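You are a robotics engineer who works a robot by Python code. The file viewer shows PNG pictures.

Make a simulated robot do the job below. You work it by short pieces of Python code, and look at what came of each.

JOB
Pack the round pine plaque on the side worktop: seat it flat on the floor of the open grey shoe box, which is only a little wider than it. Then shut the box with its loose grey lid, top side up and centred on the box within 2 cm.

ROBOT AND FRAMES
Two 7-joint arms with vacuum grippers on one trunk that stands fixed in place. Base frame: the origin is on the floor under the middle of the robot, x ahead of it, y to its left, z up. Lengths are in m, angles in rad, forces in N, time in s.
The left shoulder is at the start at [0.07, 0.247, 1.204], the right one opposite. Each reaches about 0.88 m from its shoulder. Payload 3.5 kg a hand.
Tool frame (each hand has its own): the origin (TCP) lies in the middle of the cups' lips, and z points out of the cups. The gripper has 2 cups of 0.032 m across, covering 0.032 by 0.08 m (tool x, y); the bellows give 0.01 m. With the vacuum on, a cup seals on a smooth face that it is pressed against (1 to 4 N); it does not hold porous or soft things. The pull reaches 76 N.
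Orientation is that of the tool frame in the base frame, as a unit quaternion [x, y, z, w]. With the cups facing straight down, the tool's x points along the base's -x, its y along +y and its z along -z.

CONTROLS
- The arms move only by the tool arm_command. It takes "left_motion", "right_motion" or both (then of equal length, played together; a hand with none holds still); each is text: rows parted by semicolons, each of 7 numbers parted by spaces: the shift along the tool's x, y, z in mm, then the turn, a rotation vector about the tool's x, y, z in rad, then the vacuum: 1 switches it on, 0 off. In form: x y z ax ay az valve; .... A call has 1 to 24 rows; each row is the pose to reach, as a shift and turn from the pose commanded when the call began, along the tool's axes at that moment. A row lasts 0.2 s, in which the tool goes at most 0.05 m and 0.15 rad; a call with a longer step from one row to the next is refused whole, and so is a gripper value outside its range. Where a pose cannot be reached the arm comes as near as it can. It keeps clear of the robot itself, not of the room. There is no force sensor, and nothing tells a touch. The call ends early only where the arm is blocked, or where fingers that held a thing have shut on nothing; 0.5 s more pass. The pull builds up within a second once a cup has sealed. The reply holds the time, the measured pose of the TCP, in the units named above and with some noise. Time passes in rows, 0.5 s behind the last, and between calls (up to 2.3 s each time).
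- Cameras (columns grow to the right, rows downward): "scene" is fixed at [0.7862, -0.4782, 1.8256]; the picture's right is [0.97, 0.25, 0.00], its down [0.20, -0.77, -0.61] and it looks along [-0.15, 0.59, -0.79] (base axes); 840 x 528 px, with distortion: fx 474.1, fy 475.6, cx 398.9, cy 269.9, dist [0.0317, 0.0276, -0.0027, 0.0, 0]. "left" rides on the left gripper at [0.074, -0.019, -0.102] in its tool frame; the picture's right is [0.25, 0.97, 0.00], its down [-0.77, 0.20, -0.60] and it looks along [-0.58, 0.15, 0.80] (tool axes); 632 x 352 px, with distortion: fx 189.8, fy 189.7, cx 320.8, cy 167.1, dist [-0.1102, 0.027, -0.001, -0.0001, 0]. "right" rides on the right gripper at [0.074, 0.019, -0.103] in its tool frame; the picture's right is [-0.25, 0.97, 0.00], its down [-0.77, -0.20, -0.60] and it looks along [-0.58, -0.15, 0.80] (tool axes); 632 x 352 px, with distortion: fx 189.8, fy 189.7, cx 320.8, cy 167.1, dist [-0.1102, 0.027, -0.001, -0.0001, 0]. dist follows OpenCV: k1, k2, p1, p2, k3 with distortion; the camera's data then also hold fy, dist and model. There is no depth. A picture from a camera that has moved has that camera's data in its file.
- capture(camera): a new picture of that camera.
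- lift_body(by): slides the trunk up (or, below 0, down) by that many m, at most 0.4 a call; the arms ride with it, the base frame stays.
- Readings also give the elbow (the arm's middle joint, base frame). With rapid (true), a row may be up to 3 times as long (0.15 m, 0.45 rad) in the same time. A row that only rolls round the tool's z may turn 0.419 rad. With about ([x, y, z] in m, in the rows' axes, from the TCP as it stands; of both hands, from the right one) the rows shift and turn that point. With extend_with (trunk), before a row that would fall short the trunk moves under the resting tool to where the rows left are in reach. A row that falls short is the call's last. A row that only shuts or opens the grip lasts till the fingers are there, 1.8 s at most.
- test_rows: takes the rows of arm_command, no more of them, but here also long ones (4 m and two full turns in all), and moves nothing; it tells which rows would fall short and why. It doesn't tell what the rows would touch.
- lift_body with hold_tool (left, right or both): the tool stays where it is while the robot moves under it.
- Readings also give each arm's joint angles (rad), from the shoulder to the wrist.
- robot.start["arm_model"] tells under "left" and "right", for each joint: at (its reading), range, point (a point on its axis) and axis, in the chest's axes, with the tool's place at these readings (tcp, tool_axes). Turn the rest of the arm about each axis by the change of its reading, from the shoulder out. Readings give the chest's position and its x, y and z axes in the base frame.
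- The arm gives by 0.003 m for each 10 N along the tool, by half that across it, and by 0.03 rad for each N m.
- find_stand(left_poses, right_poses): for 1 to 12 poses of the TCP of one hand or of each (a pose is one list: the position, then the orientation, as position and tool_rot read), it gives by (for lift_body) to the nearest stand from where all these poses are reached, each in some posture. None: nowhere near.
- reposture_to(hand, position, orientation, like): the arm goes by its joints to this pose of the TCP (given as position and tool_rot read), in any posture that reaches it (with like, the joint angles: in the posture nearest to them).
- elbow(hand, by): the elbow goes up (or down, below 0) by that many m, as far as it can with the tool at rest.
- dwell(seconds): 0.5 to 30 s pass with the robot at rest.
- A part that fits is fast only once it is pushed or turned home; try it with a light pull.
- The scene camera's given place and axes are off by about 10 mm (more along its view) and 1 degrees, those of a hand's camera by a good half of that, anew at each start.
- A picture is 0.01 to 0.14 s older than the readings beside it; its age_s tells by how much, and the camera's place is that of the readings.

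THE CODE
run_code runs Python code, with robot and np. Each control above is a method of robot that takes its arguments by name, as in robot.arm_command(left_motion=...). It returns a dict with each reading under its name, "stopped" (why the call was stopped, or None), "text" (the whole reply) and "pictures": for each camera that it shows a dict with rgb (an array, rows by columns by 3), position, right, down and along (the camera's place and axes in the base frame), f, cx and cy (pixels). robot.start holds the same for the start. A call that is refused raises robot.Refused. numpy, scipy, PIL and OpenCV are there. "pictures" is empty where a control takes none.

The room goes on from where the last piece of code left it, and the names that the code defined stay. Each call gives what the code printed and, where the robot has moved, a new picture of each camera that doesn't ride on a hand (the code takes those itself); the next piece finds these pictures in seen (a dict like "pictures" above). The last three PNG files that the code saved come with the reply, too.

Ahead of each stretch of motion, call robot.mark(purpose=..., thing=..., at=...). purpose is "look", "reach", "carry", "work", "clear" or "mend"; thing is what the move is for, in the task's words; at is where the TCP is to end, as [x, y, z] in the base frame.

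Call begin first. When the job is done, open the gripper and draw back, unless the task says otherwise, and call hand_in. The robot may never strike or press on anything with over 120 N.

Request:
begin()

```text
The code runs in /workdir/runs/start0.
clock: 0.0
left_position: [0.5129, 0.3745, 1.2677]
left_tool_rot: [0.0, 1.0, 0.0, 0.0]
left_joint angles: [2.719, -0.072, -0.661, 1.518, -0.911, -1.176, 0.272]
left_elbow: [0.2403, 0.2416, 1.5191]
right_position: [0.4545, -0.0635, 1.2462]
right_tool_rot: [0.0, 1.0, 0.0, 0.0]
right_joint angles: [2.642, 0.152, 1.028, 1.684, 1.122, -1.011, -0.103]
right_elbow: [0.2564, -0.2773, 1.5104]
trunk travel left (down, up): [-0.7, 0.14]
chest position: [0.0, 0.0021, 1.2034]
chest axes: [[1.0, 0.0, -0.0001], [0.0, 1.0, -0.0001], [0.0001, 0.0001, 1.0]]
at 0 s; pictures: scene
```

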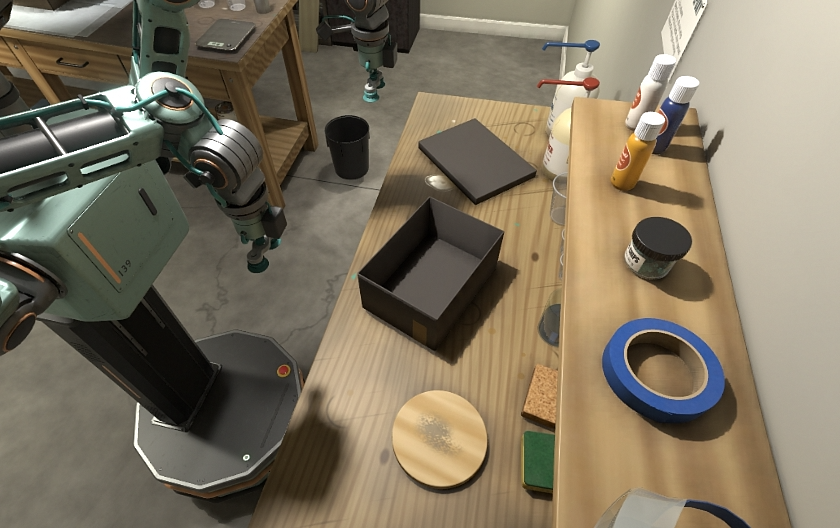

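```python
import cv2, json
from PIL import Image
print(robot.start.keys())
print(robot.start['text'])
print(robot.start['arm_model'])
P0={}
for c in ['scene','left','right']:
    r=robot.capture(camera=c)
    p=r['pictures'][c]; P0[c]=p
    print(c,{k:v for k,v in p.items() if k!='rgb'})
    im=Image.fromarray(p['rgb']); im=im.resize((im.width*2,im.height*2),Image.LANCZOS); im.save(c+'0.png')
```

```text
dict_keys(['stopped', 'text', 'clock', 'left_position', 'left_tool_rot', 'left_joint angles', 'left_elbow', 'right_position', 'right_tool_rot', 'right_joint angles', 'right_elbow', 'trunk travel left (down, up)', 'chest position', 'chest axes', 'pictures', 'arm_model'])
clock: 0.0
left_position: [0.5129, 0.3745, 1.2677]
left_tool_rot: [0.0, 1.0, 0.0, 0.0]
left_joint angles: [2.719, -0.072, -0.661, 1.518, -0.911, -1.176, 0.272]
left_elbow: [0.2403, 0.2416, 1.5191]
right_position: [0.4545, -0.0635, 1.2462]
right_tool_rot: [0.0, 1.0, 0.0, 0.0]
right_joint angles: [2.642, 0.152, 1.028, 1.684, 1.122, -1.011, -0.103]
right_elbow: [0.2564, -0.2773, 1.5104]
trunk travel left (down, up): [-0.7, 0.14]
chest position: [0.0, 0.0021, 1.2034]
chest axes: [[1.0, 0.0, -0.0001], [0.0, 1.0, -0.0001], [0.0001, 0.0001, 1.0]]
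{'left': {'at': [2.71957, -0.07156, -0.66218, 1.51896, -0.91071, -1.1767, 0.2721], 'range': [[-1.15192, 2.96706], [-0.40143, 2.56563], [-2.56563, 2.56563], [0.03491, 2.51327], [-1.46608, 1.46608], [-2.00713, 2.00713], [-3.00197, 3.00197]], 'point': [[0.0698, 0.1741, 0.0001], [0.0698, 0.2466, 0.0001], [0.1136, 0.2389, 0.0976], [0.2387, 0.2401, 0.3164], [0.4442, 0.3928, 0.2848], [0.5133, 0.3735, 0.255], [0.5133, 0.3735, 0.2]], 'axis': [[0.0, -1.0, -0.0001], [-0.9123, 0.0, 0.4095], [-0.4085, 0.0716, -0.91], [-0.5378, 0.7867, 0.3033], [0.3697, -0.1033, 0.9234], [-0.2688, -0.9632, -0.0001], [-0.0001, -0.0001, 1.0]], 'slides': [False, False, False, False, False, False, False], 'tcp': [0.5133, 0.3735, 0.065], 'tool_axes': [[-1.0, 0.0001, -0.0001], [0.0001, 1.0, 0.0001], [0.0001, 0.0001, -1.0]]}, 'right': {'at': [2.64278, 0.15254, 1.02817, 1.68477, 1.12172, -1.01072, -0.10297], 'range': [[-1.15192, 2.96706], [-0.40143, 2.56563], [-2.56563, 2.56563], [0.03491, 2.51327], [-1.46608, 1.46608], [-2.00713, 2.00713], [-3.00197, 3.00197]], 'point': [[0.0698, -0.1743, 0.0001], [0.0698, -0.2468, 0.0001], [0.1205, -0.2631, 0.0931], [0.2547, -0.2748, 0.306], [0.3886, -0.0567, 0.2733], [0.454, -0.0635, 0.2321], [0.454, -0.0635, 0.1771]], 'axis': [[0.0, -1.0, -0.0001], [0.8782, 0.0, -0.4782], [0.4727, -0.152, 0.868], [-0.7146, 0.5103, 0.4785], [-0.5283, 0.0547, -0.8473], [-0.1028, -0.9947, -0.0001], [0.0001, 0.0, -1.0]], 'slides': [False, False, False, False, False, False, False], 'tcp': [0.4541, -0.0635, 0.0421], 'tool_axes': [[-1.0, 0.0, -0.0001], [0.0, 1.0, 0.0], [0.0001, 0.0, -1.0]]}}
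scene {'position': array([ 0.7862, -0.4782,  1.8256]), 'right': array([0.9689, 0.2475, 0.    ]), 'down': array([ 0.1956, -0.766 , -0.6123]), 'along': array([-0.1515,  0.5933, -0.7906]), 'f': 474.1, 'cx': 398.9, 'cy': 269.9, 'fy': 475.6, 'dist': array([ 0.0317,  0.0276, -0.0027,  0.    ,  0.    ]), 'model': 'radial', 'age_s': 0.086}
left {'position': array([0.4384, 0.353 , 1.3706]), 'right': array([-2.521e-01,  9.677e-01, -7.000e-04]), 'down': array([0.7707, 0.2012, 0.6047]), 'along': array([ 0.5852,  0.152 , -0.7965]), 'f': 189.8, 'cx': 320.8, 'cy': 167.1, 'fy': 189.7, 'dist': array([-1.102e-01,  2.700e-02, -1.000e-03, -1.000e-04,  0.000e+00]), 'model': 'radial', 'age_s': 0.09}
right {'position': array([ 0.3807, -0.0439,  1.3482]), 'right': array([ 0.2536,  0.9673, -0.0018]), 'down': array([ 0.7707, -0.2008,  0.6047]), 'along': array([ 0.5846, -0.1547, -0.7964]), 'f': 189.8, 'cx': 320.8, 'cy': 167.1, 'fy': 189.7, 'dist': array([-1.102e-01,  2.700e-02, -1.000e-03, -1.000e-04,  0.000e+00]), 'model': 'radial', 'age_s': 0.076}
at 0 s; pictures: scene0.png, left0.png, right0.png
```

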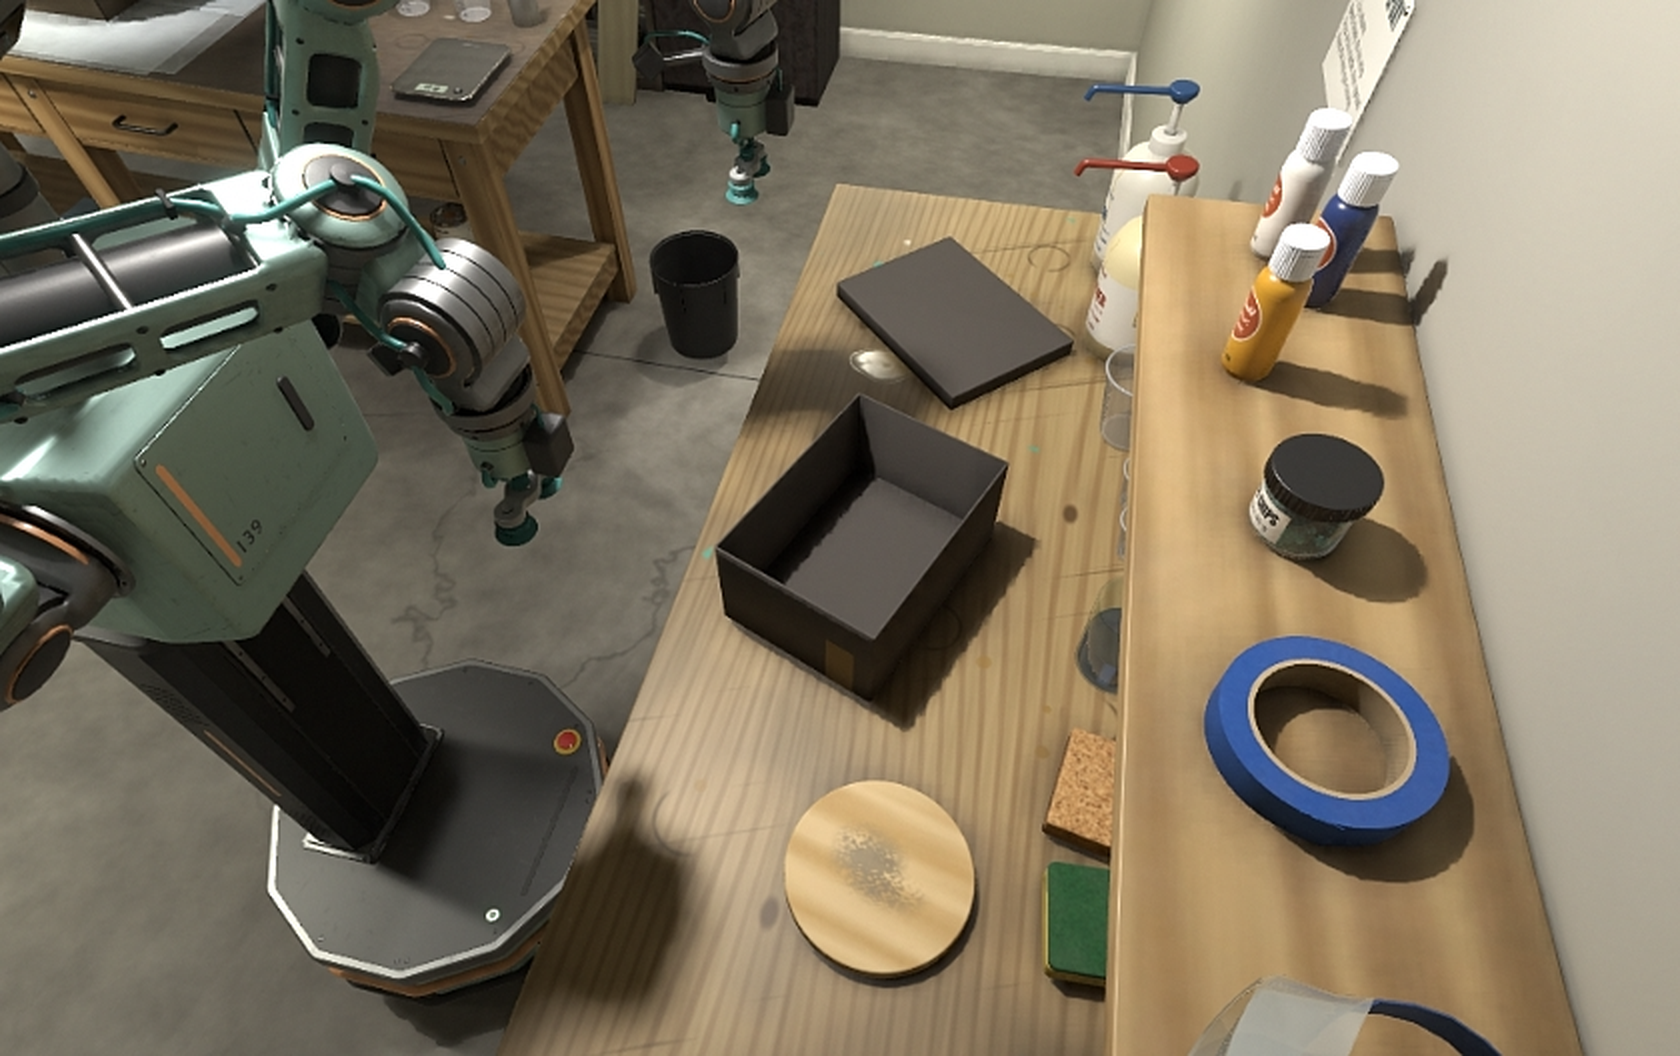

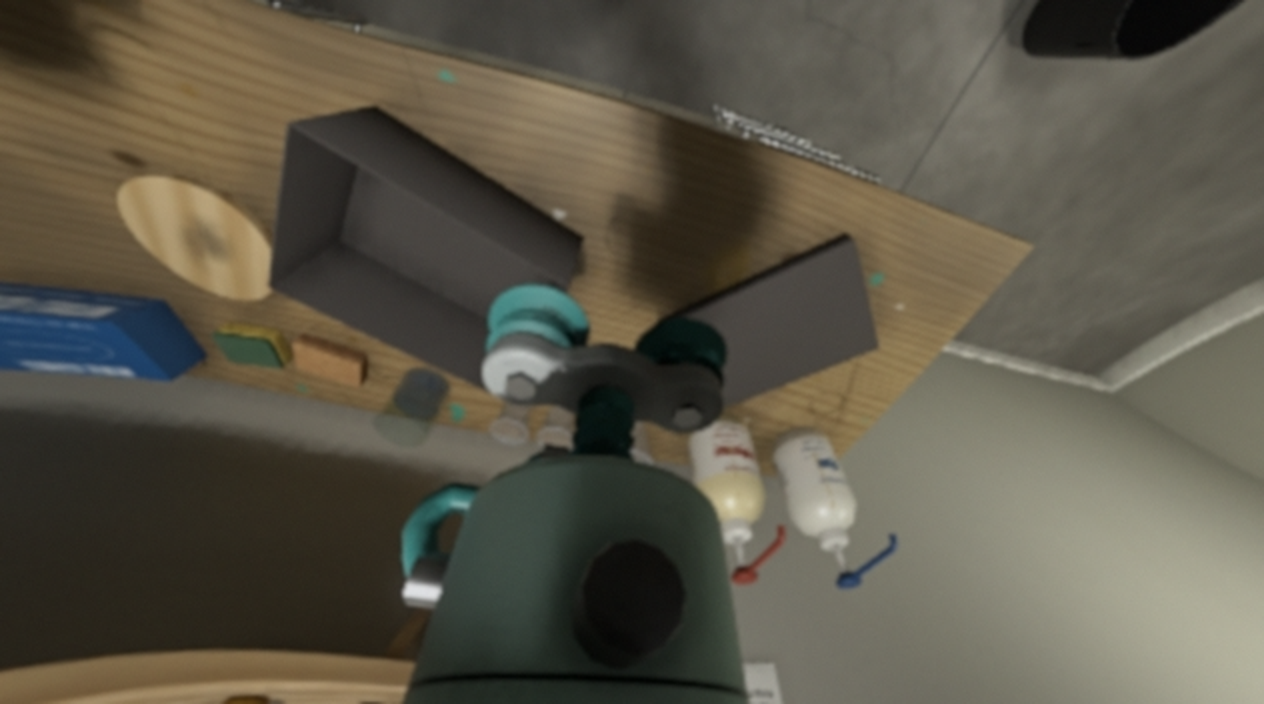

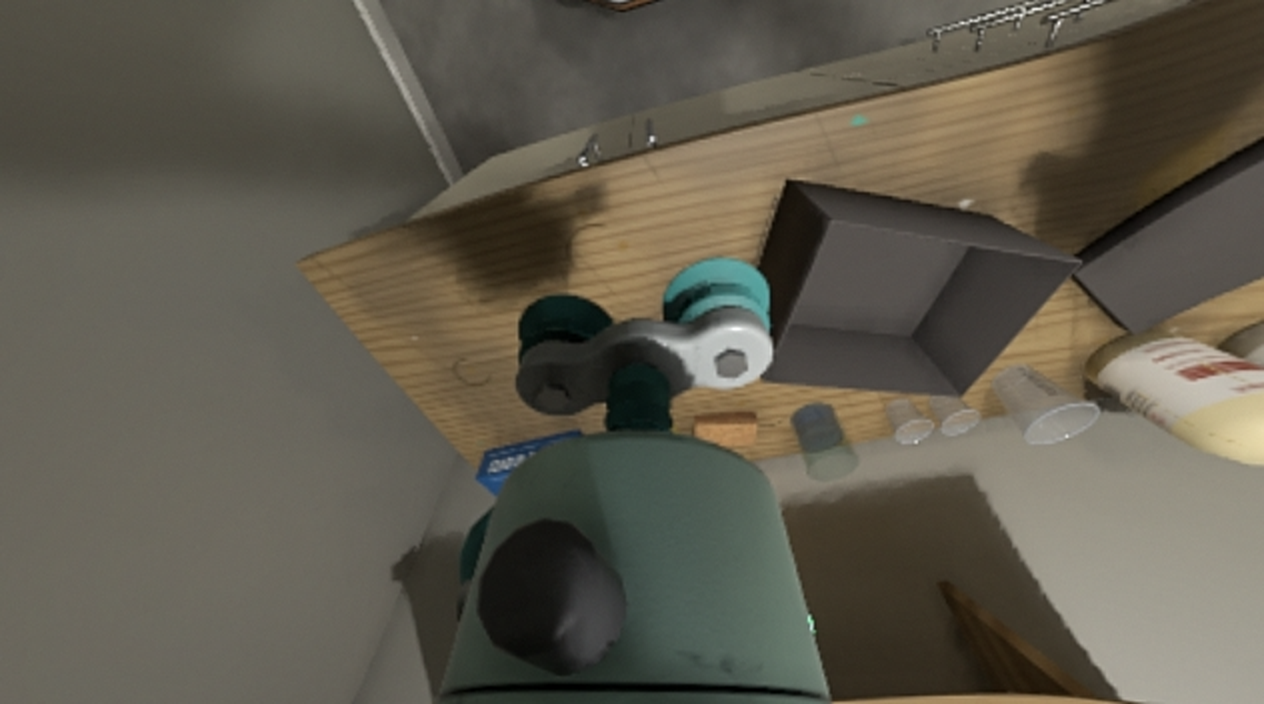

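```python
def cap(c,n=6):
    ps=[robot.capture(camera=c)['pictures'][c] for _ in range(n)]
    p=dict(ps[-1]); p['rgb']=np.clip(np.mean([q['rgb'].astype(float) for q in ps],0)+.5,0,255).astype(np.uint8)
    for k in ['position','right','down','along']: p[k]=np.mean([q[k] for q in ps],0)
    return p
def crop(p,x0,y0,x1,y1,s,name,gamma=1.0,pts=None,grid=20):
    a=p['rgb'][y0:y1,x0:x1].astype(float)/255
    a=(np.clip(a**gamma,0,1)*255).astype(np.uint8)
    a=cv2.resize(a,None,fx=s,fy=s,interpolation=cv2.INTER_CUBIC)
    a=np.ascontiguousarray(a)
    for x in range((x0//grid+1)*grid,x1,grid):
        X=int((x-x0+.5)*s); cv2.line(a,(X,0),(X,8),(255,255,0),1); cv2.putText(a,str(x),(X-12,20),0,0.4,(255,255,0),1)
    for y in range((y0//grid+1)*grid,y1,grid):
        Y=int((y-y0+.5)*s); cv2.line(a,(0,Y),(8,Y),(255,255,0),1); cv2.putText(a,str(y),(10,Y+4),0,0.4,(255,255,0),1)
    if pts is not None:
        for u,v in pts: 
            if np.isfinite(u) and abs(u)<5000 and abs(v)<5000: cv2.circle(a,(int((u-x0+.5)*s),int((v-y0+.5)*s)),1,(255,0,0),-1)
    Image.fromarray(a).save(name)
def KD(p): return np.array([[p['f'],0,p['cx']],[0,p['fy'],p['cy']],[0,0,1.]]),np.array(p['dist'],float)
def Rm(p):
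    M=np.array([p['right'],p['down'],p['along']]).T
    U,_,V=np.linalg.svd(M); return U@V
def ray(p,uv):
    K,D=KD(p)
    n=cv2.undistortPointsIter(np.array(uv,float).reshape(-1,1,2),K,D,None,None,(3,100,1e-10)).reshape(-1,2)
    d=np.c_[n,np.ones(len(n))]@Rm(p).T
    return d/np.linalg.norm(d,axis=1,keepdims=True)
def proj(p,X):
    K,D=KD(p); Xc=(np.array(X,float).reshape(-1,3)-p['position'])@Rm(p)
    return cv2.projectPoints(Xc,np.zeros(3),np.zeros(3),K,D)[0].reshape(-1,2)
def onz(p,uv,z):
    d=ray(p,uv); t=(z-p['position'][2])/d[:,2]; return p['position']+d*t[:,None]
def tri(obs):
    A=np.zeros((3,3));b=np.zeros(3)
    for p,uv in obs:
        d=ray(p,uv)[0]; M=np.eye(3)-np.outer(d,d); A+=M; b+=M@p['position']
    X=np.linalg.solve(A,b); return X,[np.round(proj(p,X)[0]-uv,1) for p,uv in obs]
S0=cap('scene');L0=cap('left');R0=cap('right')
crop(S0,340,100,560,370,5,'a.png',0.7)
crop(L0,40,20,460,220,4,'b.png',0.7)
crop(R0,360,40,632,240,5,'c.png',0.7)
```

```text
at 0 s; pictures: a.png, b.png, c.png
```

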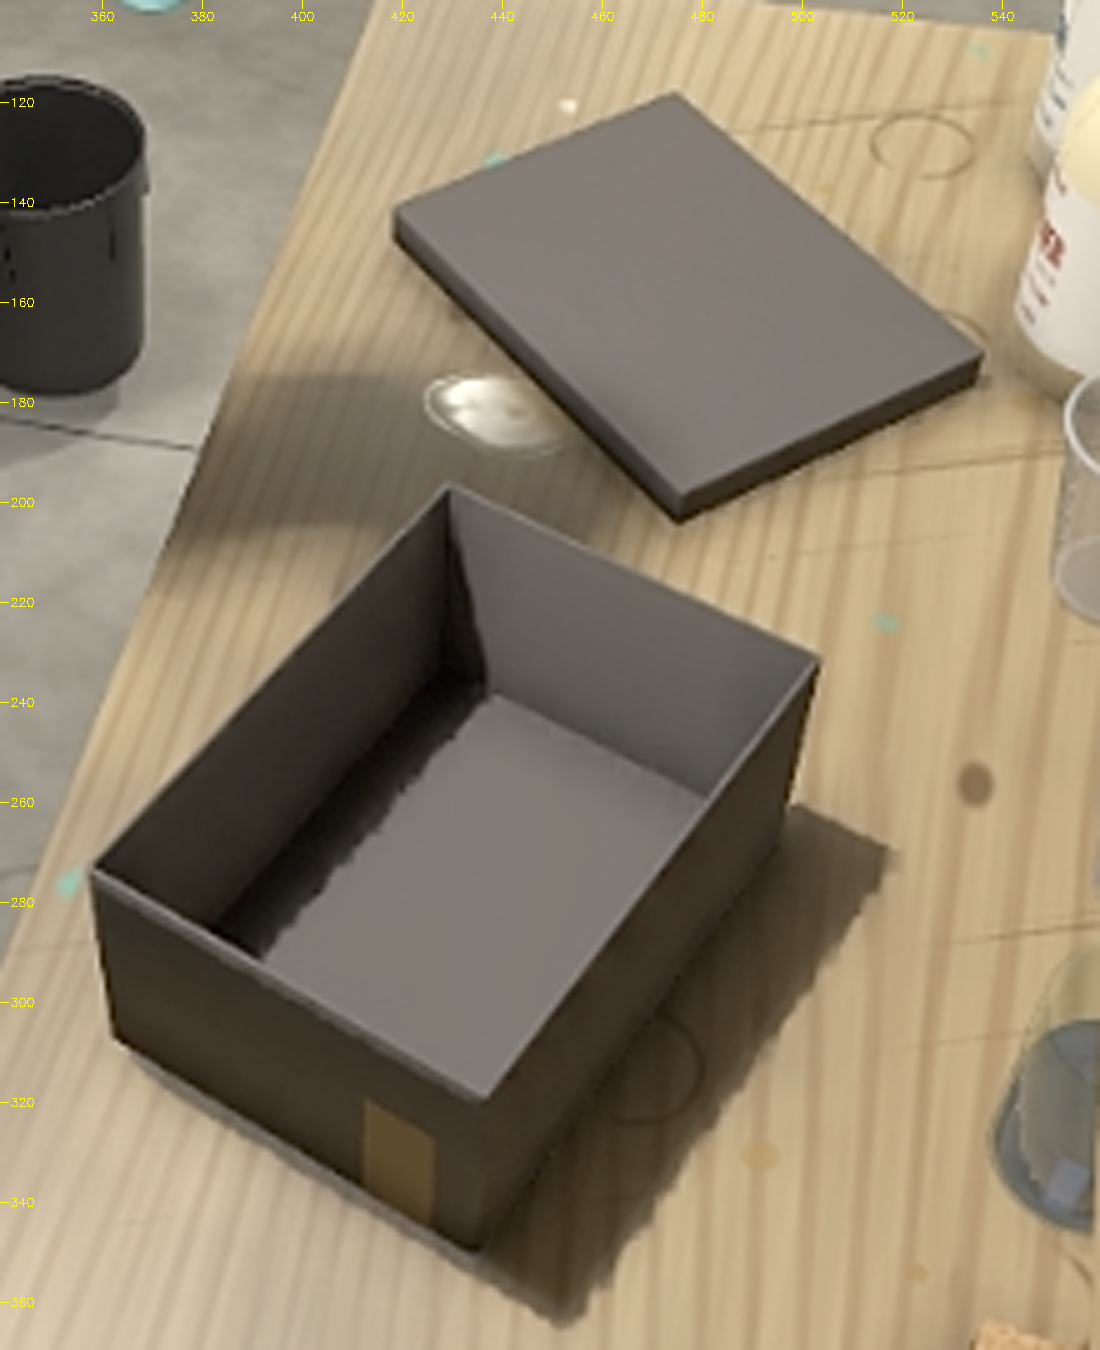

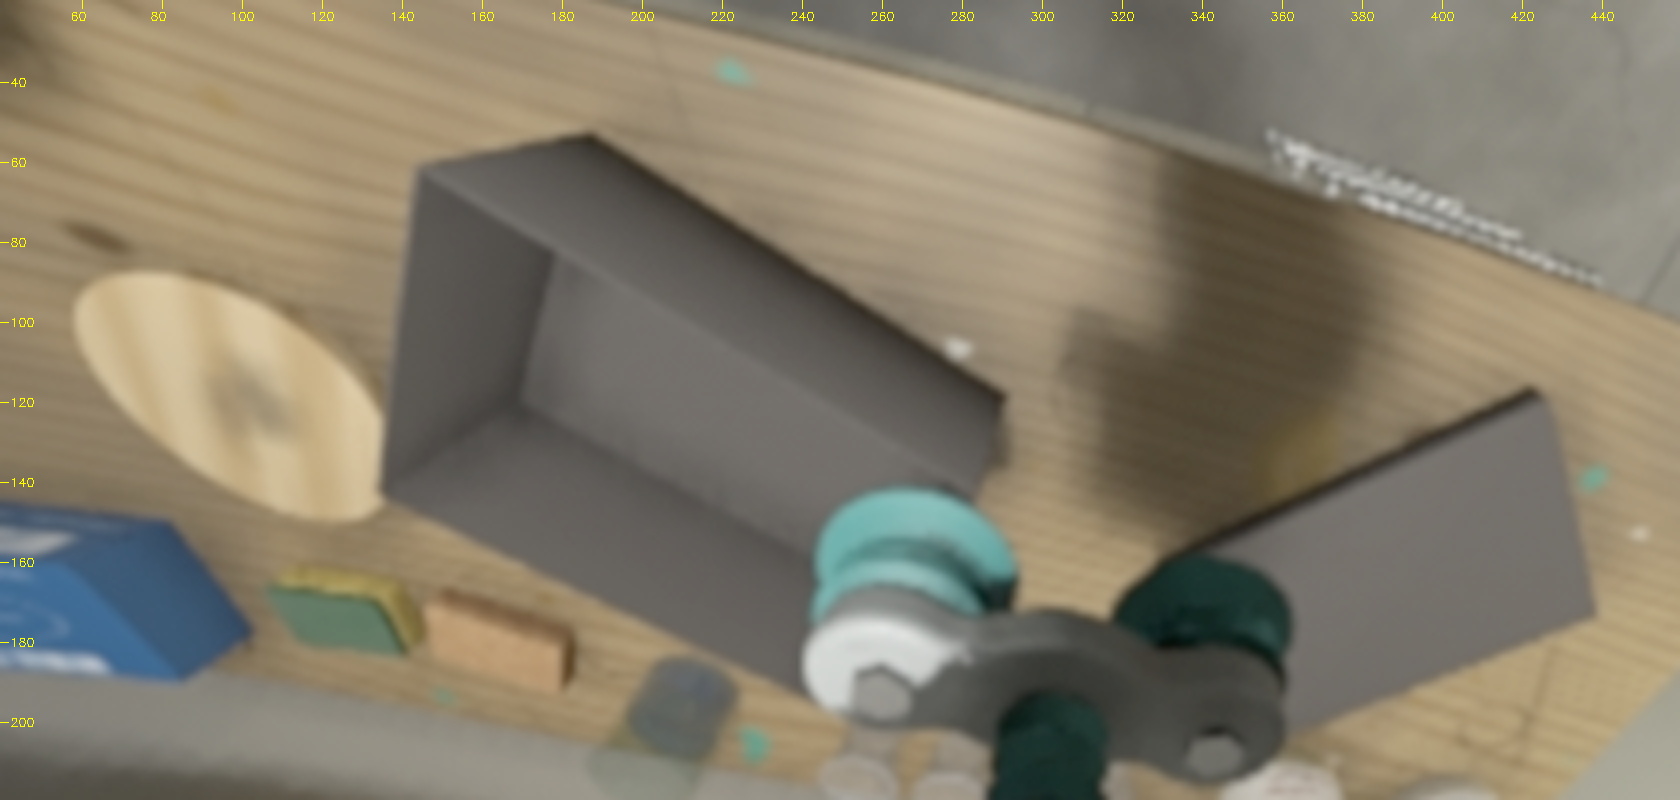

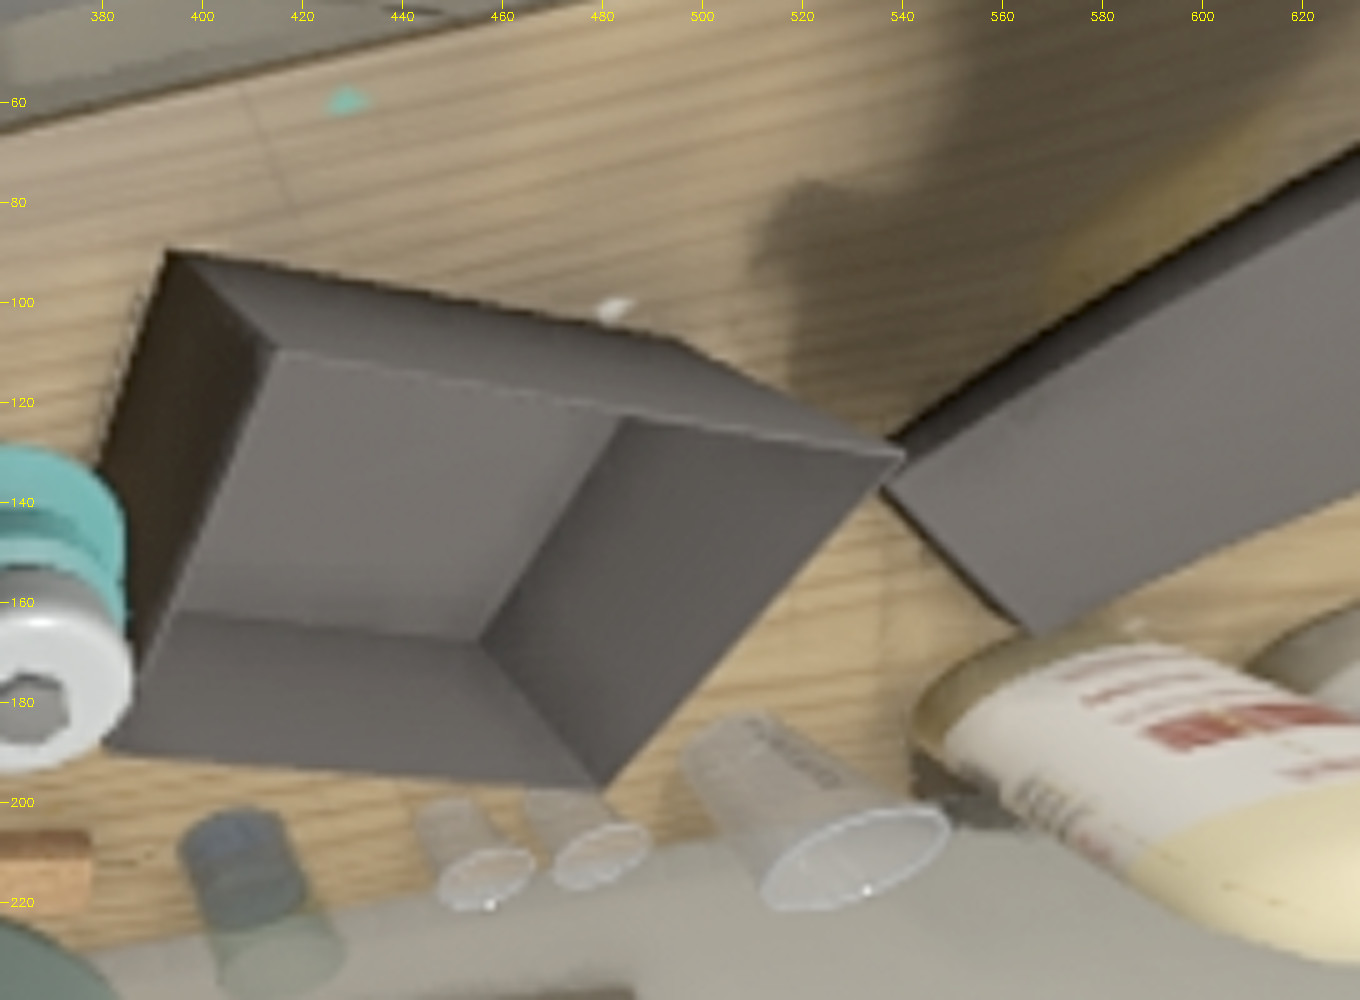

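```python
def cv(x0,y0,s): return lambda X,Y: np.array([x0+X/s-.5,y0+Y/s-.5])
s_=cv(340,100,5); l_=cv(40,20,4); r_=cv(360,40,5); f2=cv(0,0,2)
O={'At':[(S0,s_(90,870)),(L0,l_(418,168)),(R0,r_(275,348))],
'Bt':[(S0,s_(486,1104)),(L0,l_(381,495)),(R0,r_(100,748))],
'Ct':[(S0,s_(822,660)),(R0,r_(604,792))],
'Dt':[(S0,s_(449,483)),(R0,r_(906,453))],
'Ab':[(S0,s_(114,1040)),(L0,l_(593,132)),(R0,r_(166,249))],
'Db':[(L0,l_(1005,396)),(R0,r_(680,338))],
'g1':[(S0,s_(69,883)),(L0,l_(733,72)),(R0,r_(347,101))],
'w1':[(L0,l_(958,348)),(R0,r_(614,308))],
'w2':[(S0,s_(568,105)),(L0,l_(1639,533))],
'Et':[(S0,s_(393,210)),(L0,l_(1548,400))],
'Ft':[(S0,s_(675,91)),(L0,l_(1596,614))],
'Gt':[(S0,s_(985,354)),(R0,r_(1040,640))],
'Ht':[(S0,s_(680,496)),(R0,r_(886,483))],
'tc':[(S0,f2(836,184)),(L0,f2(1034,245))],
'knot':[(S0,f2(769,912)),(L0,l_(97,238))],
'patch':[(S0,f2(872,866)),(L0,l_(252,398))],
}
X0={}
for k,o in O.items():
    X,e=tri(o); X0[k]=X; print(k,X.round(4),e)
for a,b in ['AB','BC','CD','DA','EF','FG','GH','HE']: print(a,b,np.linalg.norm(X0[a+'t']-X0[b+'t']).round(4))
crop(S0,380,375,505,505,9,'a.png',1.0,grid=10)
crop(S0,200,170,320,290,8,'b.png',0.7,grid=10)
crop(S0,310,0,430,120,8,'c.png',0.7,grid=10)
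```

```text
At [0.5424 0.0827 1.0348] [array([-5. , -0.3]), array([ 5.7, -0.1]), array([-1. ,  6.9])]
Bt [0.7266 0.0097 1.0307] [array([-5.6,  1.6]), array([5.3, 0.2]), array([0.1, 4.7])]
Ct [0.8371 0.2893 1.0187] [array([-0.3,  1.5]), array([1.5, 0.4])]
Dt [0.6472 0.3663 1.017 ] [array([-0. ,  0.4]), array([0.6, 0. ])]
Ab [0.5431 0.0825 0.9066] [array([-5.3, -0.4]), array([4.1, 0.6]), array([-1.1,  5.7])]
Db [0.6274 0.3287 0.9301] [array([ 1. , -2.9]), array([-0.2,  3.2])]
g1 [0.4962 0.1621 0.91  ] [array([-5. , -0.7]), array([3.6, 0.3]), array([-1.8,  6.6])]
w1 [0.607  0.2958 0.9239] [array([ 0.9, -2.9]), array([-0.2,  3.1])]
w2 [0.6287 0.8035 0.9219] [array([-1.9,  2.8]), array([1.8, 2.8])]
Et [0.5502 0.6554 0.9423] [array([-1.7,  1.5]), array([0.9, 2.4])]
Ft [0.6938 0.7999 0.943 ] [array([-2. ,  3.4]), array([2.1, 3.2])]
Gt [0.9068 0.6501 0.9135] [array([-0. ,  1.1]), array([1.7, 0.2])]
Ht [0.7543 0.5004 0.9076] [array([-0.1,  0.7]), array([1. , 0.1])]
tc [0.4861 0.9293 0.9245] [array([-1.4,  2.3]), array([2.1, 2.5])]
knot [ 0.6829 -0.2273  0.9134] [array([-5.5,  0.7]), array([5. , 4.9])]
patch [ 0.7662 -0.1697  0.9303] [array([-6.3,  1.5]), array([3.3, 4.4])]
A B 0.1982
B C 0.3008
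C D 0.2049
D A 0.3029
E F 0.2038
F G 0.262
G H 0.2138
H E 0.2586
at 0 s; pictures: a.png, b.png, c.png
```

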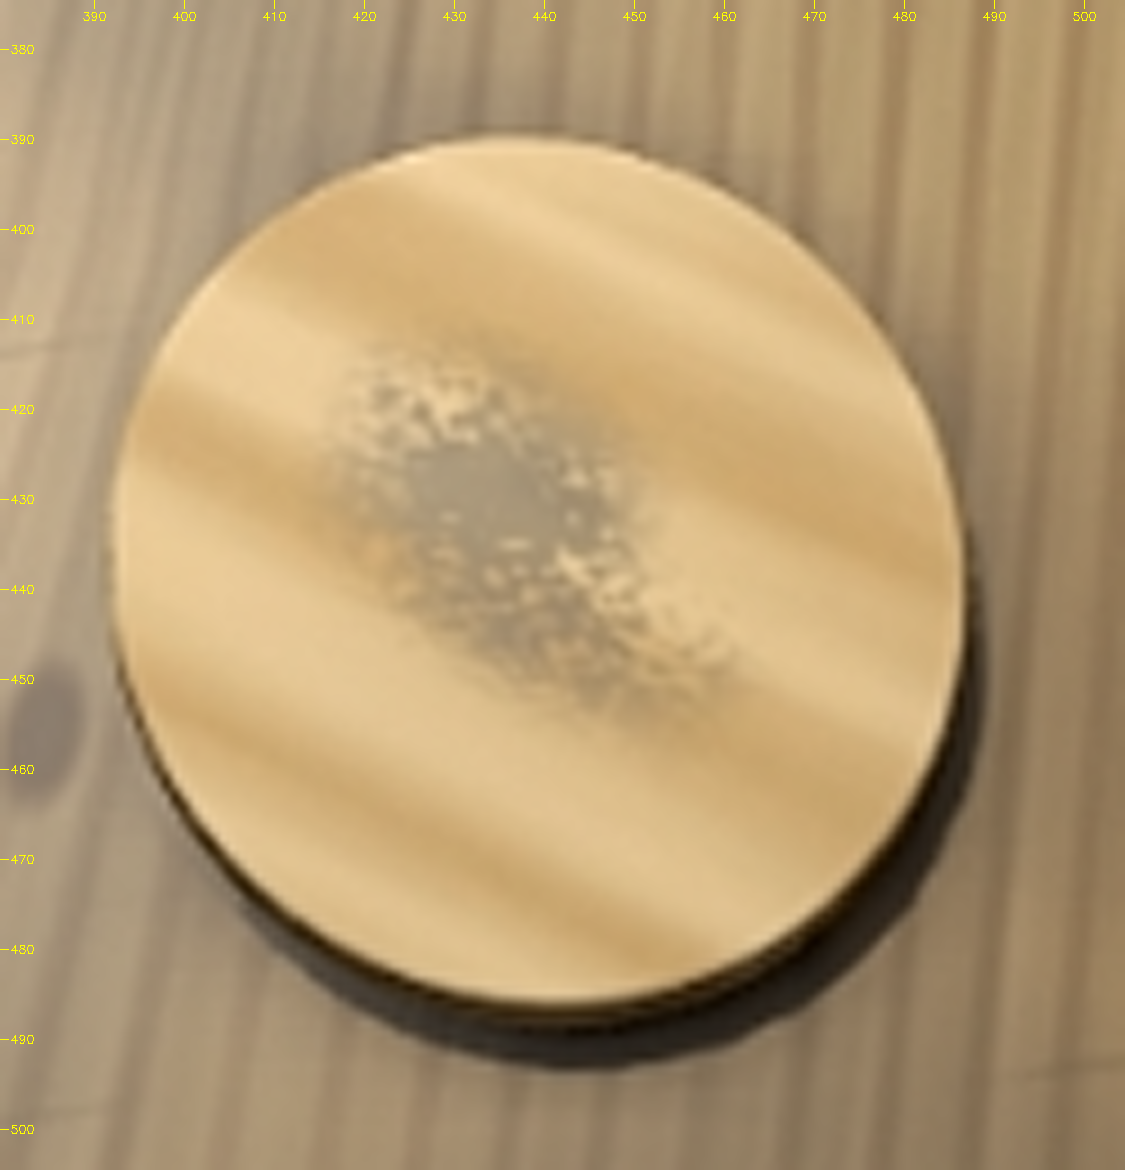

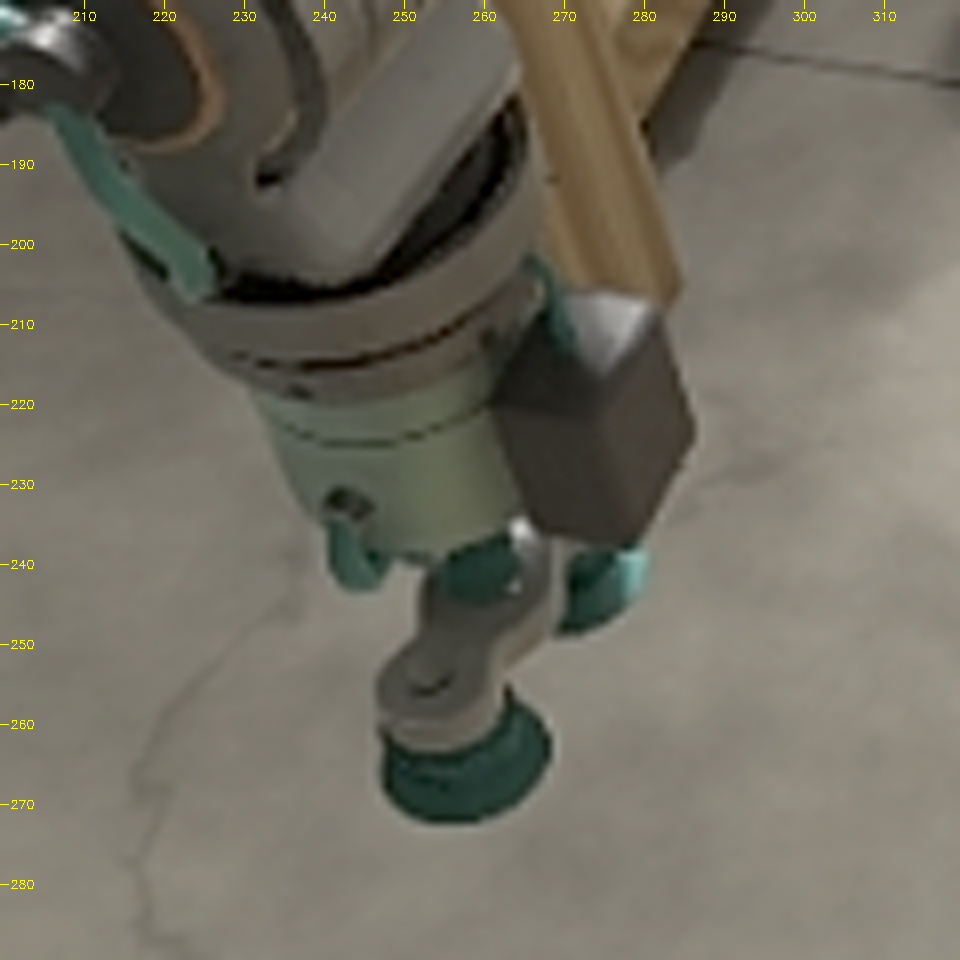

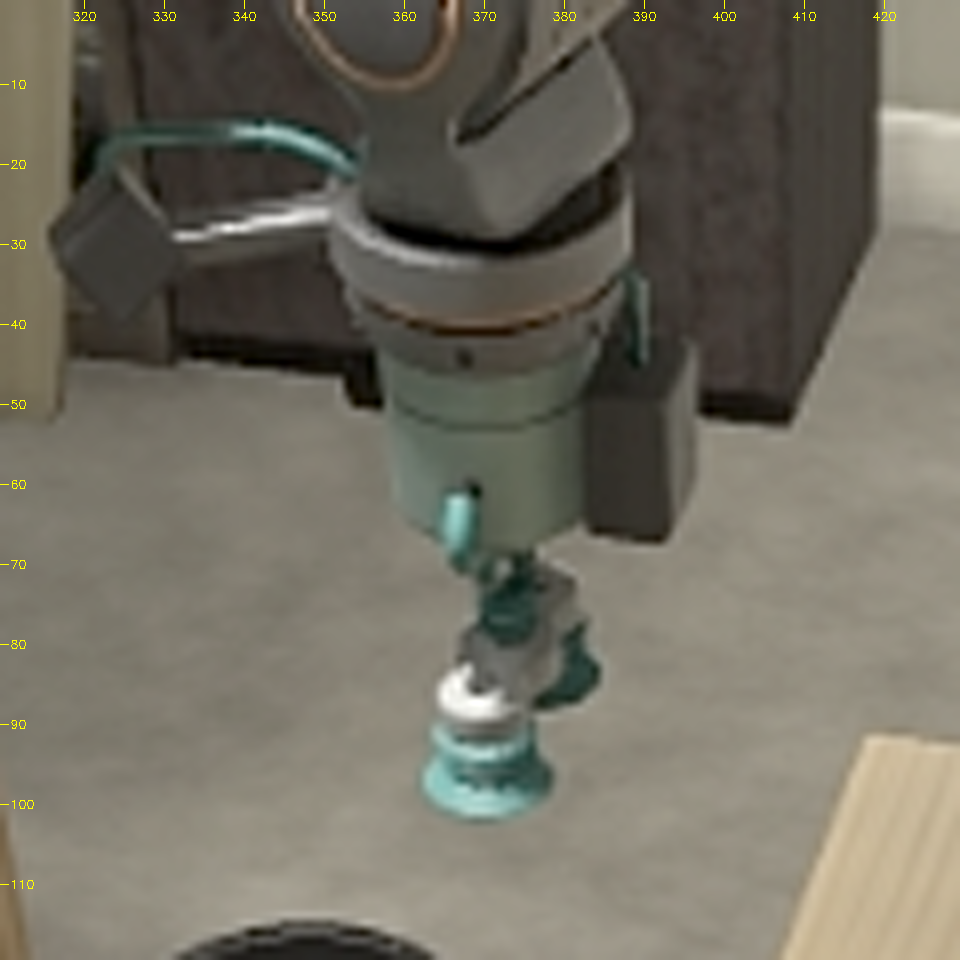

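```python
from scipy.optimize import least_squares
from scipy.spatial.transform import Rotation as Rot
from scipy.ndimage import map_coordinates, gaussian_filter
def state(n=8):
    rs=[robot.capture(camera='scene') for _ in range(n)]
    return rs
r=robot.capture(camera='left'); print(r.keys()); print(r['text'])
for c,p in (('left',L0),('right',R0)):
    T=np.array(robot.start[c+'_position'])
    th=np.linspace(0,2*np.pi,60)
    pts=np.vstack([T+np.c_[.016*np.cos(th),.016*np.sin(th)+dy,0*th] for dy in(-.024,.024)])
    crop(p,220,110,410,230,7,c+'.png',0.7,pts=proj(p,pts),grid=10)
    print(proj(S0,T+[0,-.024,0]),proj(S0,T+[0,.024,0]), p['position']-T)
```

```text
dict_keys(['stopped', 'text', 'taken', 'pictures'])
taken
[[369.63866486  99.38774208]] [[376.10357375  86.49154788]] [-0.0745 -0.0215  0.1029]
[[254.49876737 263.72682906]] [[267.2233448  241.14666785]] [-0.0738  0.0196  0.102 ]
at 0 s; pictures: left.png, right.png
```

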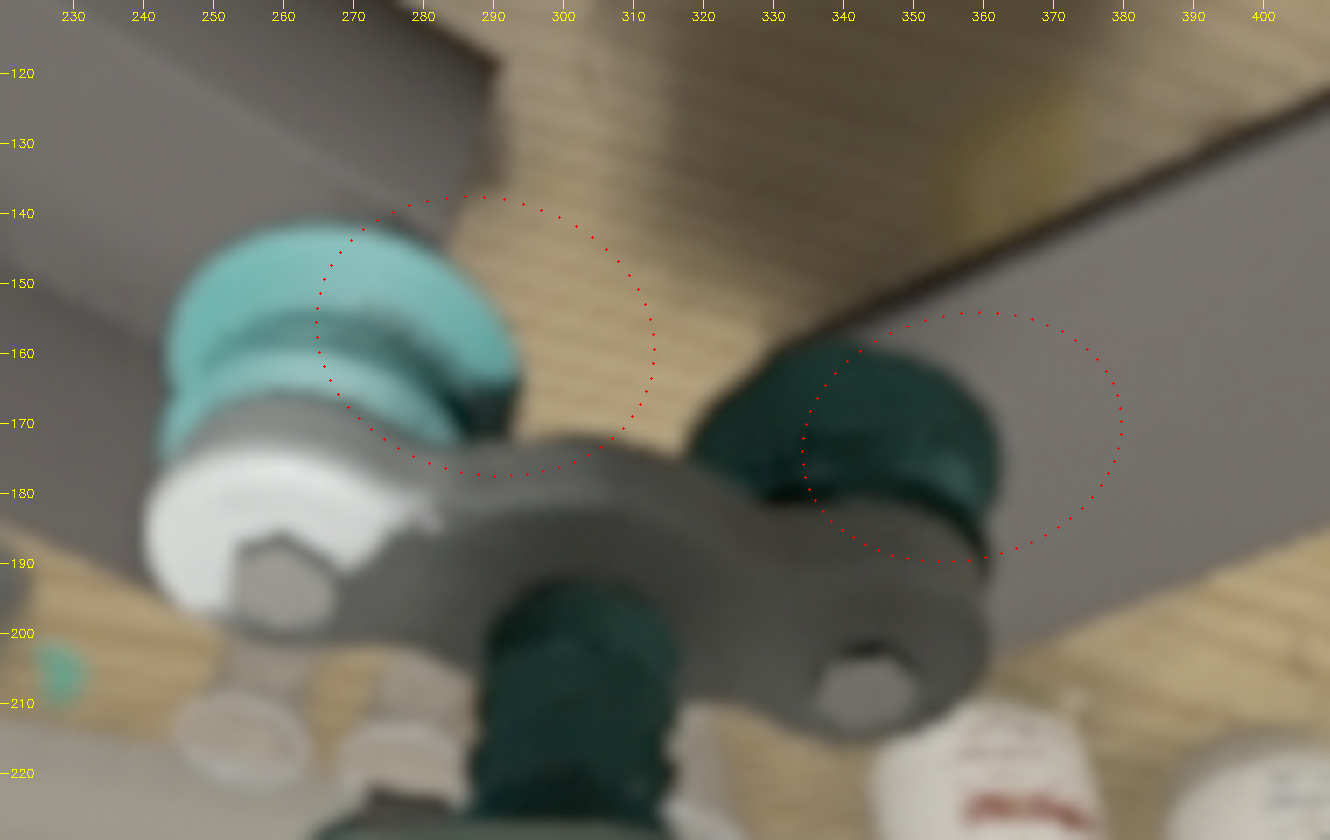

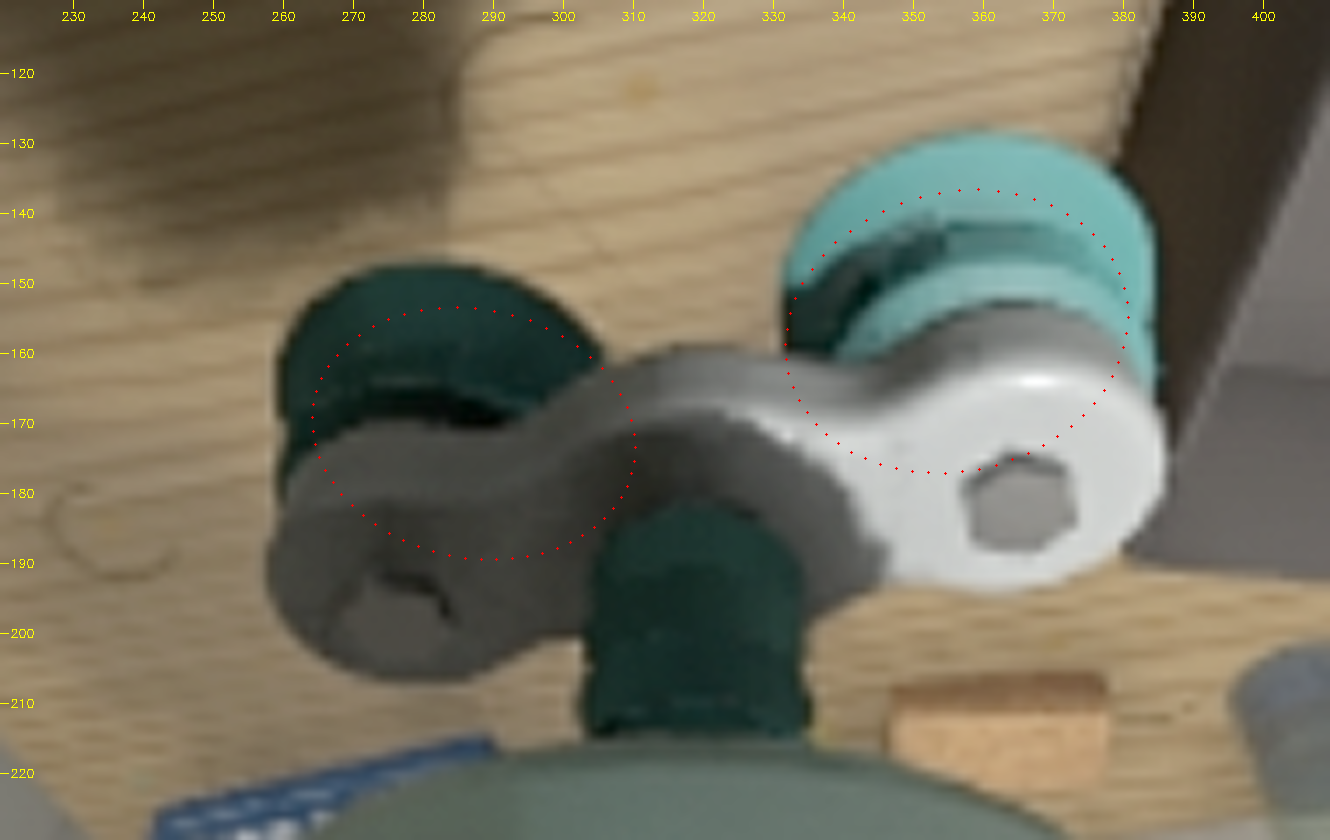

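```python
for c in ['left','right']:
    for i in range(4):
        p=robot.capture(camera=c)['pictures'][c]; print(p['position'],p['right'],p['along'])
def edge_find(p,uv,nrm,w=3.0,sig=0.7,pol=None,chan=None):
    img=p['rgb'].astype(float)
    img=np.stack([gaussian_filter(img[...,k],sig) for k in range(3)],-1)
    ts=np.arange(-w,w+.01,.1); out=[];st=[]
    for q,n in zip(uv,nrm):
        t=np.array([-n[1],n[0]]); prof=0
        for o in(-1,0,1):
            xy=q+ts[:,None]*n+o*t*.8
            prof=prof+np.stack([map_coordinates(img[...,k],[xy[:,1],xy[:,0]],order=1,mode='nearest') for k in range(3)],-1)/3
        prof=gaussian_filter(prof,(4,0),mode='nearest')
        g=np.gradient(prof,.1,axis=0)
        if chan is not None: m=g@np.array(chan,float)
        elif pol is None: m=np.linalg.norm(g,axis=1)
        else: m=pol*g.sum(1)/1.73
        i=np.argmax(m); out.append(q+ts[i]*n); st.append(m[i] if 3<i<len(ts)-4 else 0)
    return np.array(out),np.array(st)
c7=cv(220,110,7)
cupobs={'left':[(-.024,[c7(*q) for q in[(166,345),(178,298),(212,257),(260,232),(320,221),(380,229),(435,252),(485,292),(516,340)]],c7(343,362)),
                (.024,[c7(*q) for q in[(692,442),(712,406),(742,379),(880,345),(930,362),(970,394),(995,435),(1001,470)]],c7(845,465))],
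        'right':[(-.024,[c7(*q) for q in[(277,385),(288,340),(322,298),(370,271),(430,260),(490,269),(545,295),(590,335)]],c7(445,390)),
                (.024,[c7(*q) for q in[(782,275),(800,228),(845,180),(905,147),(980,130),(1050,139),(1095,159),(1140,200),(1158,255)]],c7(970,280))]}
CUP={}
for c,p in (('left',L0),('right',R0)):
    CUP[c]=[]
    for dy,uv,ce in cupobs[c]:
        uv=np.array(uv); n=uv-ce; n/=np.linalg.norm(n,axis=1,keepdims=True)
        e,st=edge_find(p,uv,n,2.0); print(c,dy,np.round(((e-uv)*n).sum(1),1),st.round())
        CUP[c].append((dy,e[st>0]))
```

```text
[0.4384 0.353  1.3706] [-2.521e-01  9.677e-01 -7.000e-04] [ 0.5852  0.152  -0.7965]
[0.4384 0.353  1.3706] [-2.521e-01  9.677e-01 -7.000e-04] [ 0.5852  0.152  -0.7965]
[0.4384 0.353  1.3706] [-2.521e-01  9.677e-01 -7.000e-04] [ 0.5852  0.152  -0.7965]
[0.4384 0.353  1.3706] [-2.521e-01  9.677e-01 -7.000e-04] [ 0.5852  0.152  -0.7965]
[ 0.3807 -0.0439  1.3482] [ 0.2536  0.9673 -0.0018] [ 0.5846 -0.1547 -0.7964]
[ 0.3807 -0.0439  1.3482] [ 0.2536  0.9673 -0.0018] [ 0.5846 -0.1547 -0.7964]
[ 0.3807 -0.0439  1.3482] [ 0.2536  0.9673 -0.0018] [ 0.5846 -0.1547 -0.7964]
[ 0.3807 -0.0439  1.3482] [ 0.2536  0.9673 -0.0018] [ 0.5846 -0.1547 -0.7964]
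left -0.024 [-0.4 -0.7 -0.7 -0.8 -1.1 -0.9 -0.9 -0.9 -0.6] [38. 33. 31. 33. 36. 45. 38. 20. 20.]
left 0.024 [ 0.9  0.7  0.4 -0.6  0.1  0.4  0.6  0.1] [49. 48. 47. 17. 22. 27. 29. 27.]
right -0.024 [ 0.4  0.5  0.6  0.3 -0.5  0.1  0.3  0.4] [66. 58. 43. 32. 38. 58. 64. 58.]
right 0.024 [ 0.2  0.2  0.5 -0.8 -0.6 -0.8 -0.4 -0.8 -0.6] [32. 21. 23. 26. 28. 25. 40. 70. 84.]
at 0 s; pictures: none, as the robot has not moved
```

```python
def nrm_(v): v=np.array(v,float); return v/np.linalg.norm(v)
MOUNT={}
for c,sg in (('left',-1),('right',1)):
    pos=np.array([0.0742,sg*0.0193,-0.1025]); al=nrm_([-0.5835,-sg*0.1525,0.7975]); ri=nrm_([-sg*0.2528,0.9675,0]); do=np.cross(al,ri)
    MOUNT[c]=(np.array([ri,do,al]).T,pos)
def corr(p,d):
    q=dict(p); R=Rm(p); q['position']=p['position']+R@d[:3]; R2=R@Rot.from_rotvec(d[3:]).as_matrix()
    q['right'],q['down'],q['along']=R2.T; return q
def toolcam(c,d):
    p=dict(L0); R,pos=MOUNT[c]; p['position']=pos; p['right'],p['down'],p['along']=R.T; return corr(p,d)
def rect(cx,cy,yaw,w,l,z):
    R=np.array([[np.cos(yaw),-np.sin(yaw)],[np.sin(yaw),np.cos(yaw)]])
    q=np.array([[-w,-l],[w,-l],[w,l],[-w,l]])/2@R.T+[cx,cy]
    return np.c_[q,np.full(4,z)]
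names=['zt','bx','by','byaw','bw','bl','bh','lx','ly','lyaw','lw','ll','lh','px','py','pr','ph']
init=dict(zt=.91,bx=.688,by=.187,byaw=-.37,bw=.2,bl=.29,bh=.11,lx=.726,ly=.65,lyaw=.85,lw=.205,ll=.29,lh=.02,px=.77,py=-.18,pr=.092,ph=.015)
spots=['g1','w1','w2','tc','knot']
O['Bb']=[(S0,s_(476,1256))]; O['Hb']=[(S0,s_(680,525))]; O['Eb']=[(S0,s_(394,240)),(L0,l_(1533,386))]
c9=cv(380,375,9)
pl_s=np.array([c9(*q) for q in[(520,136),(700,177),(860,300),(950,470),(965,600),(920,775),(790,925),(560,1002),(350,950),(190,805),(112,540),(150,370),(300,200)]])
pl_l=np.array([l_(*q) for q in[(75,320),(100,280),(150,270),(230,287),(310,333),(365,390),(340,522),(260,507),(180,462),(110,395)]])
camname=lambda p: 'scene' if p is S0 else 'left' if p is L0 else 'right'
TL=np.array([0.5131,0.3735,1.268]); TR=np.array([0.4544,-0.0634,1.2458])
def unpack(x):
    g=dict(zip(names,x[:len(names)])); n=len(names)
    D={c:x[n+6*i:n+6*i+6] for i,c in enumerate(['scene','left','right'])}
    return g,D,x[n+18:]
def model(g,rest):
    M={}
    for k,a,b in zip('ABCD',rect(g['bx'],g['by'],g['byaw'],g['bw'],g['bl'],g['zt']+g['bh']),rect(g['bx'],g['by'],g['byaw'],g['bw'],g['bl'],g['zt'])): M[k+'t']=a;M[k+'b']=b
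    for k,a,b in zip('HGFE',rect(g['lx'],g['ly'],g['lyaw'],g['lw'],g['ll'],g['zt']+g['lh']),rect(g['lx'],g['ly'],g['lyaw'],g['lw'],g['ll'],g['zt'])): M[k+'t']=a;M[k+'b']=b
    for i,k in enumerate(spots): M[k]=np.r_[rest[2*i:2*i+2],g['zt']]
    return M
def base_res(g,D,rest,verbose=False):
    M=model(g,rest); C={'scene':corr(S0,D['scene']),'left':corr(L0,D['left']),'right':corr(R0,D['right'])}
    r=[]
    for k,o in O.items():
        if k not in M: continue
        for p,uv in o:
            e=proj(C[camname(p)],M[k])[0]-uv; r+=list(e/.7)
            if verbose: print(k,camname(p),e.round(1))
    for c,uv in(('scene',pl_s),('left',pl_l)):
        X=onz(C[c],uv,g['zt']+g['ph']); e=np.hypot(X[:,0]-g['px'],X[:,1]-g['py'])-g['pr']; r+=list(e/(.001 if c=='scene' else .003))
        if verbose: print('pl',c,(e*1e3).round(1))
    for T,uv in((TR,(257.75,264.0)),(TL,(370.4,96.5))):
        e=proj(C['scene'],T+[0,-.024,0.001])[0]-uv; r+=list(e/.8)
        if verbose: print('cup',e.round(1))
    for c in('left','right'):
        tc=toolcam(c,D[c])
        for dy,uv in CUP[c]:
            X=onz(tc,uv,-0.0005); e=np.hypot(X[:,0],X[:,1]-dy)-.016; r+=list(e/.0007)
            if verbose: print('lip',c,(e*1e3).round(1))
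        r+=list(D[c]/np.array([.006,.006,.008,.01,.01,.01]))
    r+=list(D['scene']/np.array([.01,.01,.015,.017,.017,.017]))
    return np.array(r)
x0=np.r_[[init[k] for k in names],np.zeros(18),np.concatenate([X0[k][:2] for k in spots])]
sol=least_squares(lambda x:base_res(*unpack(x)),x0,x_scale=.01,loss='soft_l1',f_scale=1.5)
g,D,rest=unpack(sol.x); base_res(g,D,rest,True)
sd=np.sqrt(np.diag(np.linalg.inv(sol.jac.T@sol.jac)))
for k,s in zip(names,sd): print(k,round(g[k],4),round(s,4))
for c in D: print(c,D[c].round(4))
```

```text
At scene [-0.2  0.8]
At left [ 0.5 -0.7]
At right [0.  0.2]
Bt scene [ 0.1 -0.5]
Bt left [-0.3  0.1]
Bt right [1.1 0.8]
Ct scene [-0.  -0.2]
Ct right [0.  0.1]
Dt scene [0.1 0.8]
Dt right [-0.1 -0.1]
Ab scene [ 0.2 -0.1]
Ab left [-0.7 -0. ]
Ab right [ 0.2 -0.4]
Db left [1.1 0.2]
Db right [-0.8  0.1]
g1 scene [0.2 0.3]
g1 left [-0.   0.1]
g1 right [ 0.1 -0.3]
w1 left [0.  0.1]
w1 right [-0.  -0.1]
w2 scene [-0.1  0. ]
w2 left [0.  0.1]
Et scene [ 0.1 -0.2]
Et left [-0.2 -0.3]
Ft scene [0.1 0.3]
Ft left [0.2 0.3]
Gt scene [-0.1 -0. ]
Gt right [-0.1 -0.3]
Ht scene [0.5 0. ]
Ht right [0.3 0.2]
tc scene [-0.2 -0.3]
tc left [-0.2  0.1]
knot scene [ 0.  -0.1]
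knot left [-0.1  0. ]
Bb scene [-0.2  0.1]
Hb scene [-0.3  0.1]
Eb scene [-0.2 -0.3]
Eb left [-0.1 -0.1]
pl scene [-0.  -0.1  0.   0.3  0.  -0.4 -0.7  0.1  0.2  0.  -0.5 -0.3 -0.4]
pl left [-0.3  0.1  1.9  4.   3.8  2.  -0.6  3.3  4.3  1.2]
cup [ 0.4 -0.2]
cup [-0.1 -0.2]
lip left [ 0.4  0.1  0.  -0.  -0.   0.1  0.2  0.2  0.3]
lip left [-0.2 -0.  -0.  -0.2 -0.  -0.2 -0.1 -0.2]
lip right [ 0.1 -0.1 -0.1 -0.1 -0.4  0.1  0.1  0.2]
lip right [ 0.4  0.5  0.5 -0.4 -0.1 -0.1  0.2  0.3  0.4]
zt 0.8979 0.0023
bx 0.6851 0.0017
by 0.1765 0.0015
byaw -0.373 0.0045
bw 0.1981 0.0012
bl 0.2791 0.0016
bh 0.1274 0.0014
lx 0.7199 0.0026
ly 0.6471 0.0036
lyaw 0.7823 0.0061
lw 0.2091 0.0023
ll 0.29 0.002
lh 0.0217 0.0017
px 0.77 0.0025
py -0.1697 0.0021
pr 0.0898 0.0006
ph 0.0162 0.0016
scene [ 0.004   0.001   0.0036 -0.0044 -0.0138  0.0219]
left [ 0.009  -0.003   0.0018 -0.0002  0.0106  0.0001]
right [ 0.0016  0.0026  0.0089 -0.0107 -0.0047 -0.006 ]
at 0 s; pictures: none, as the robot has not moved
```

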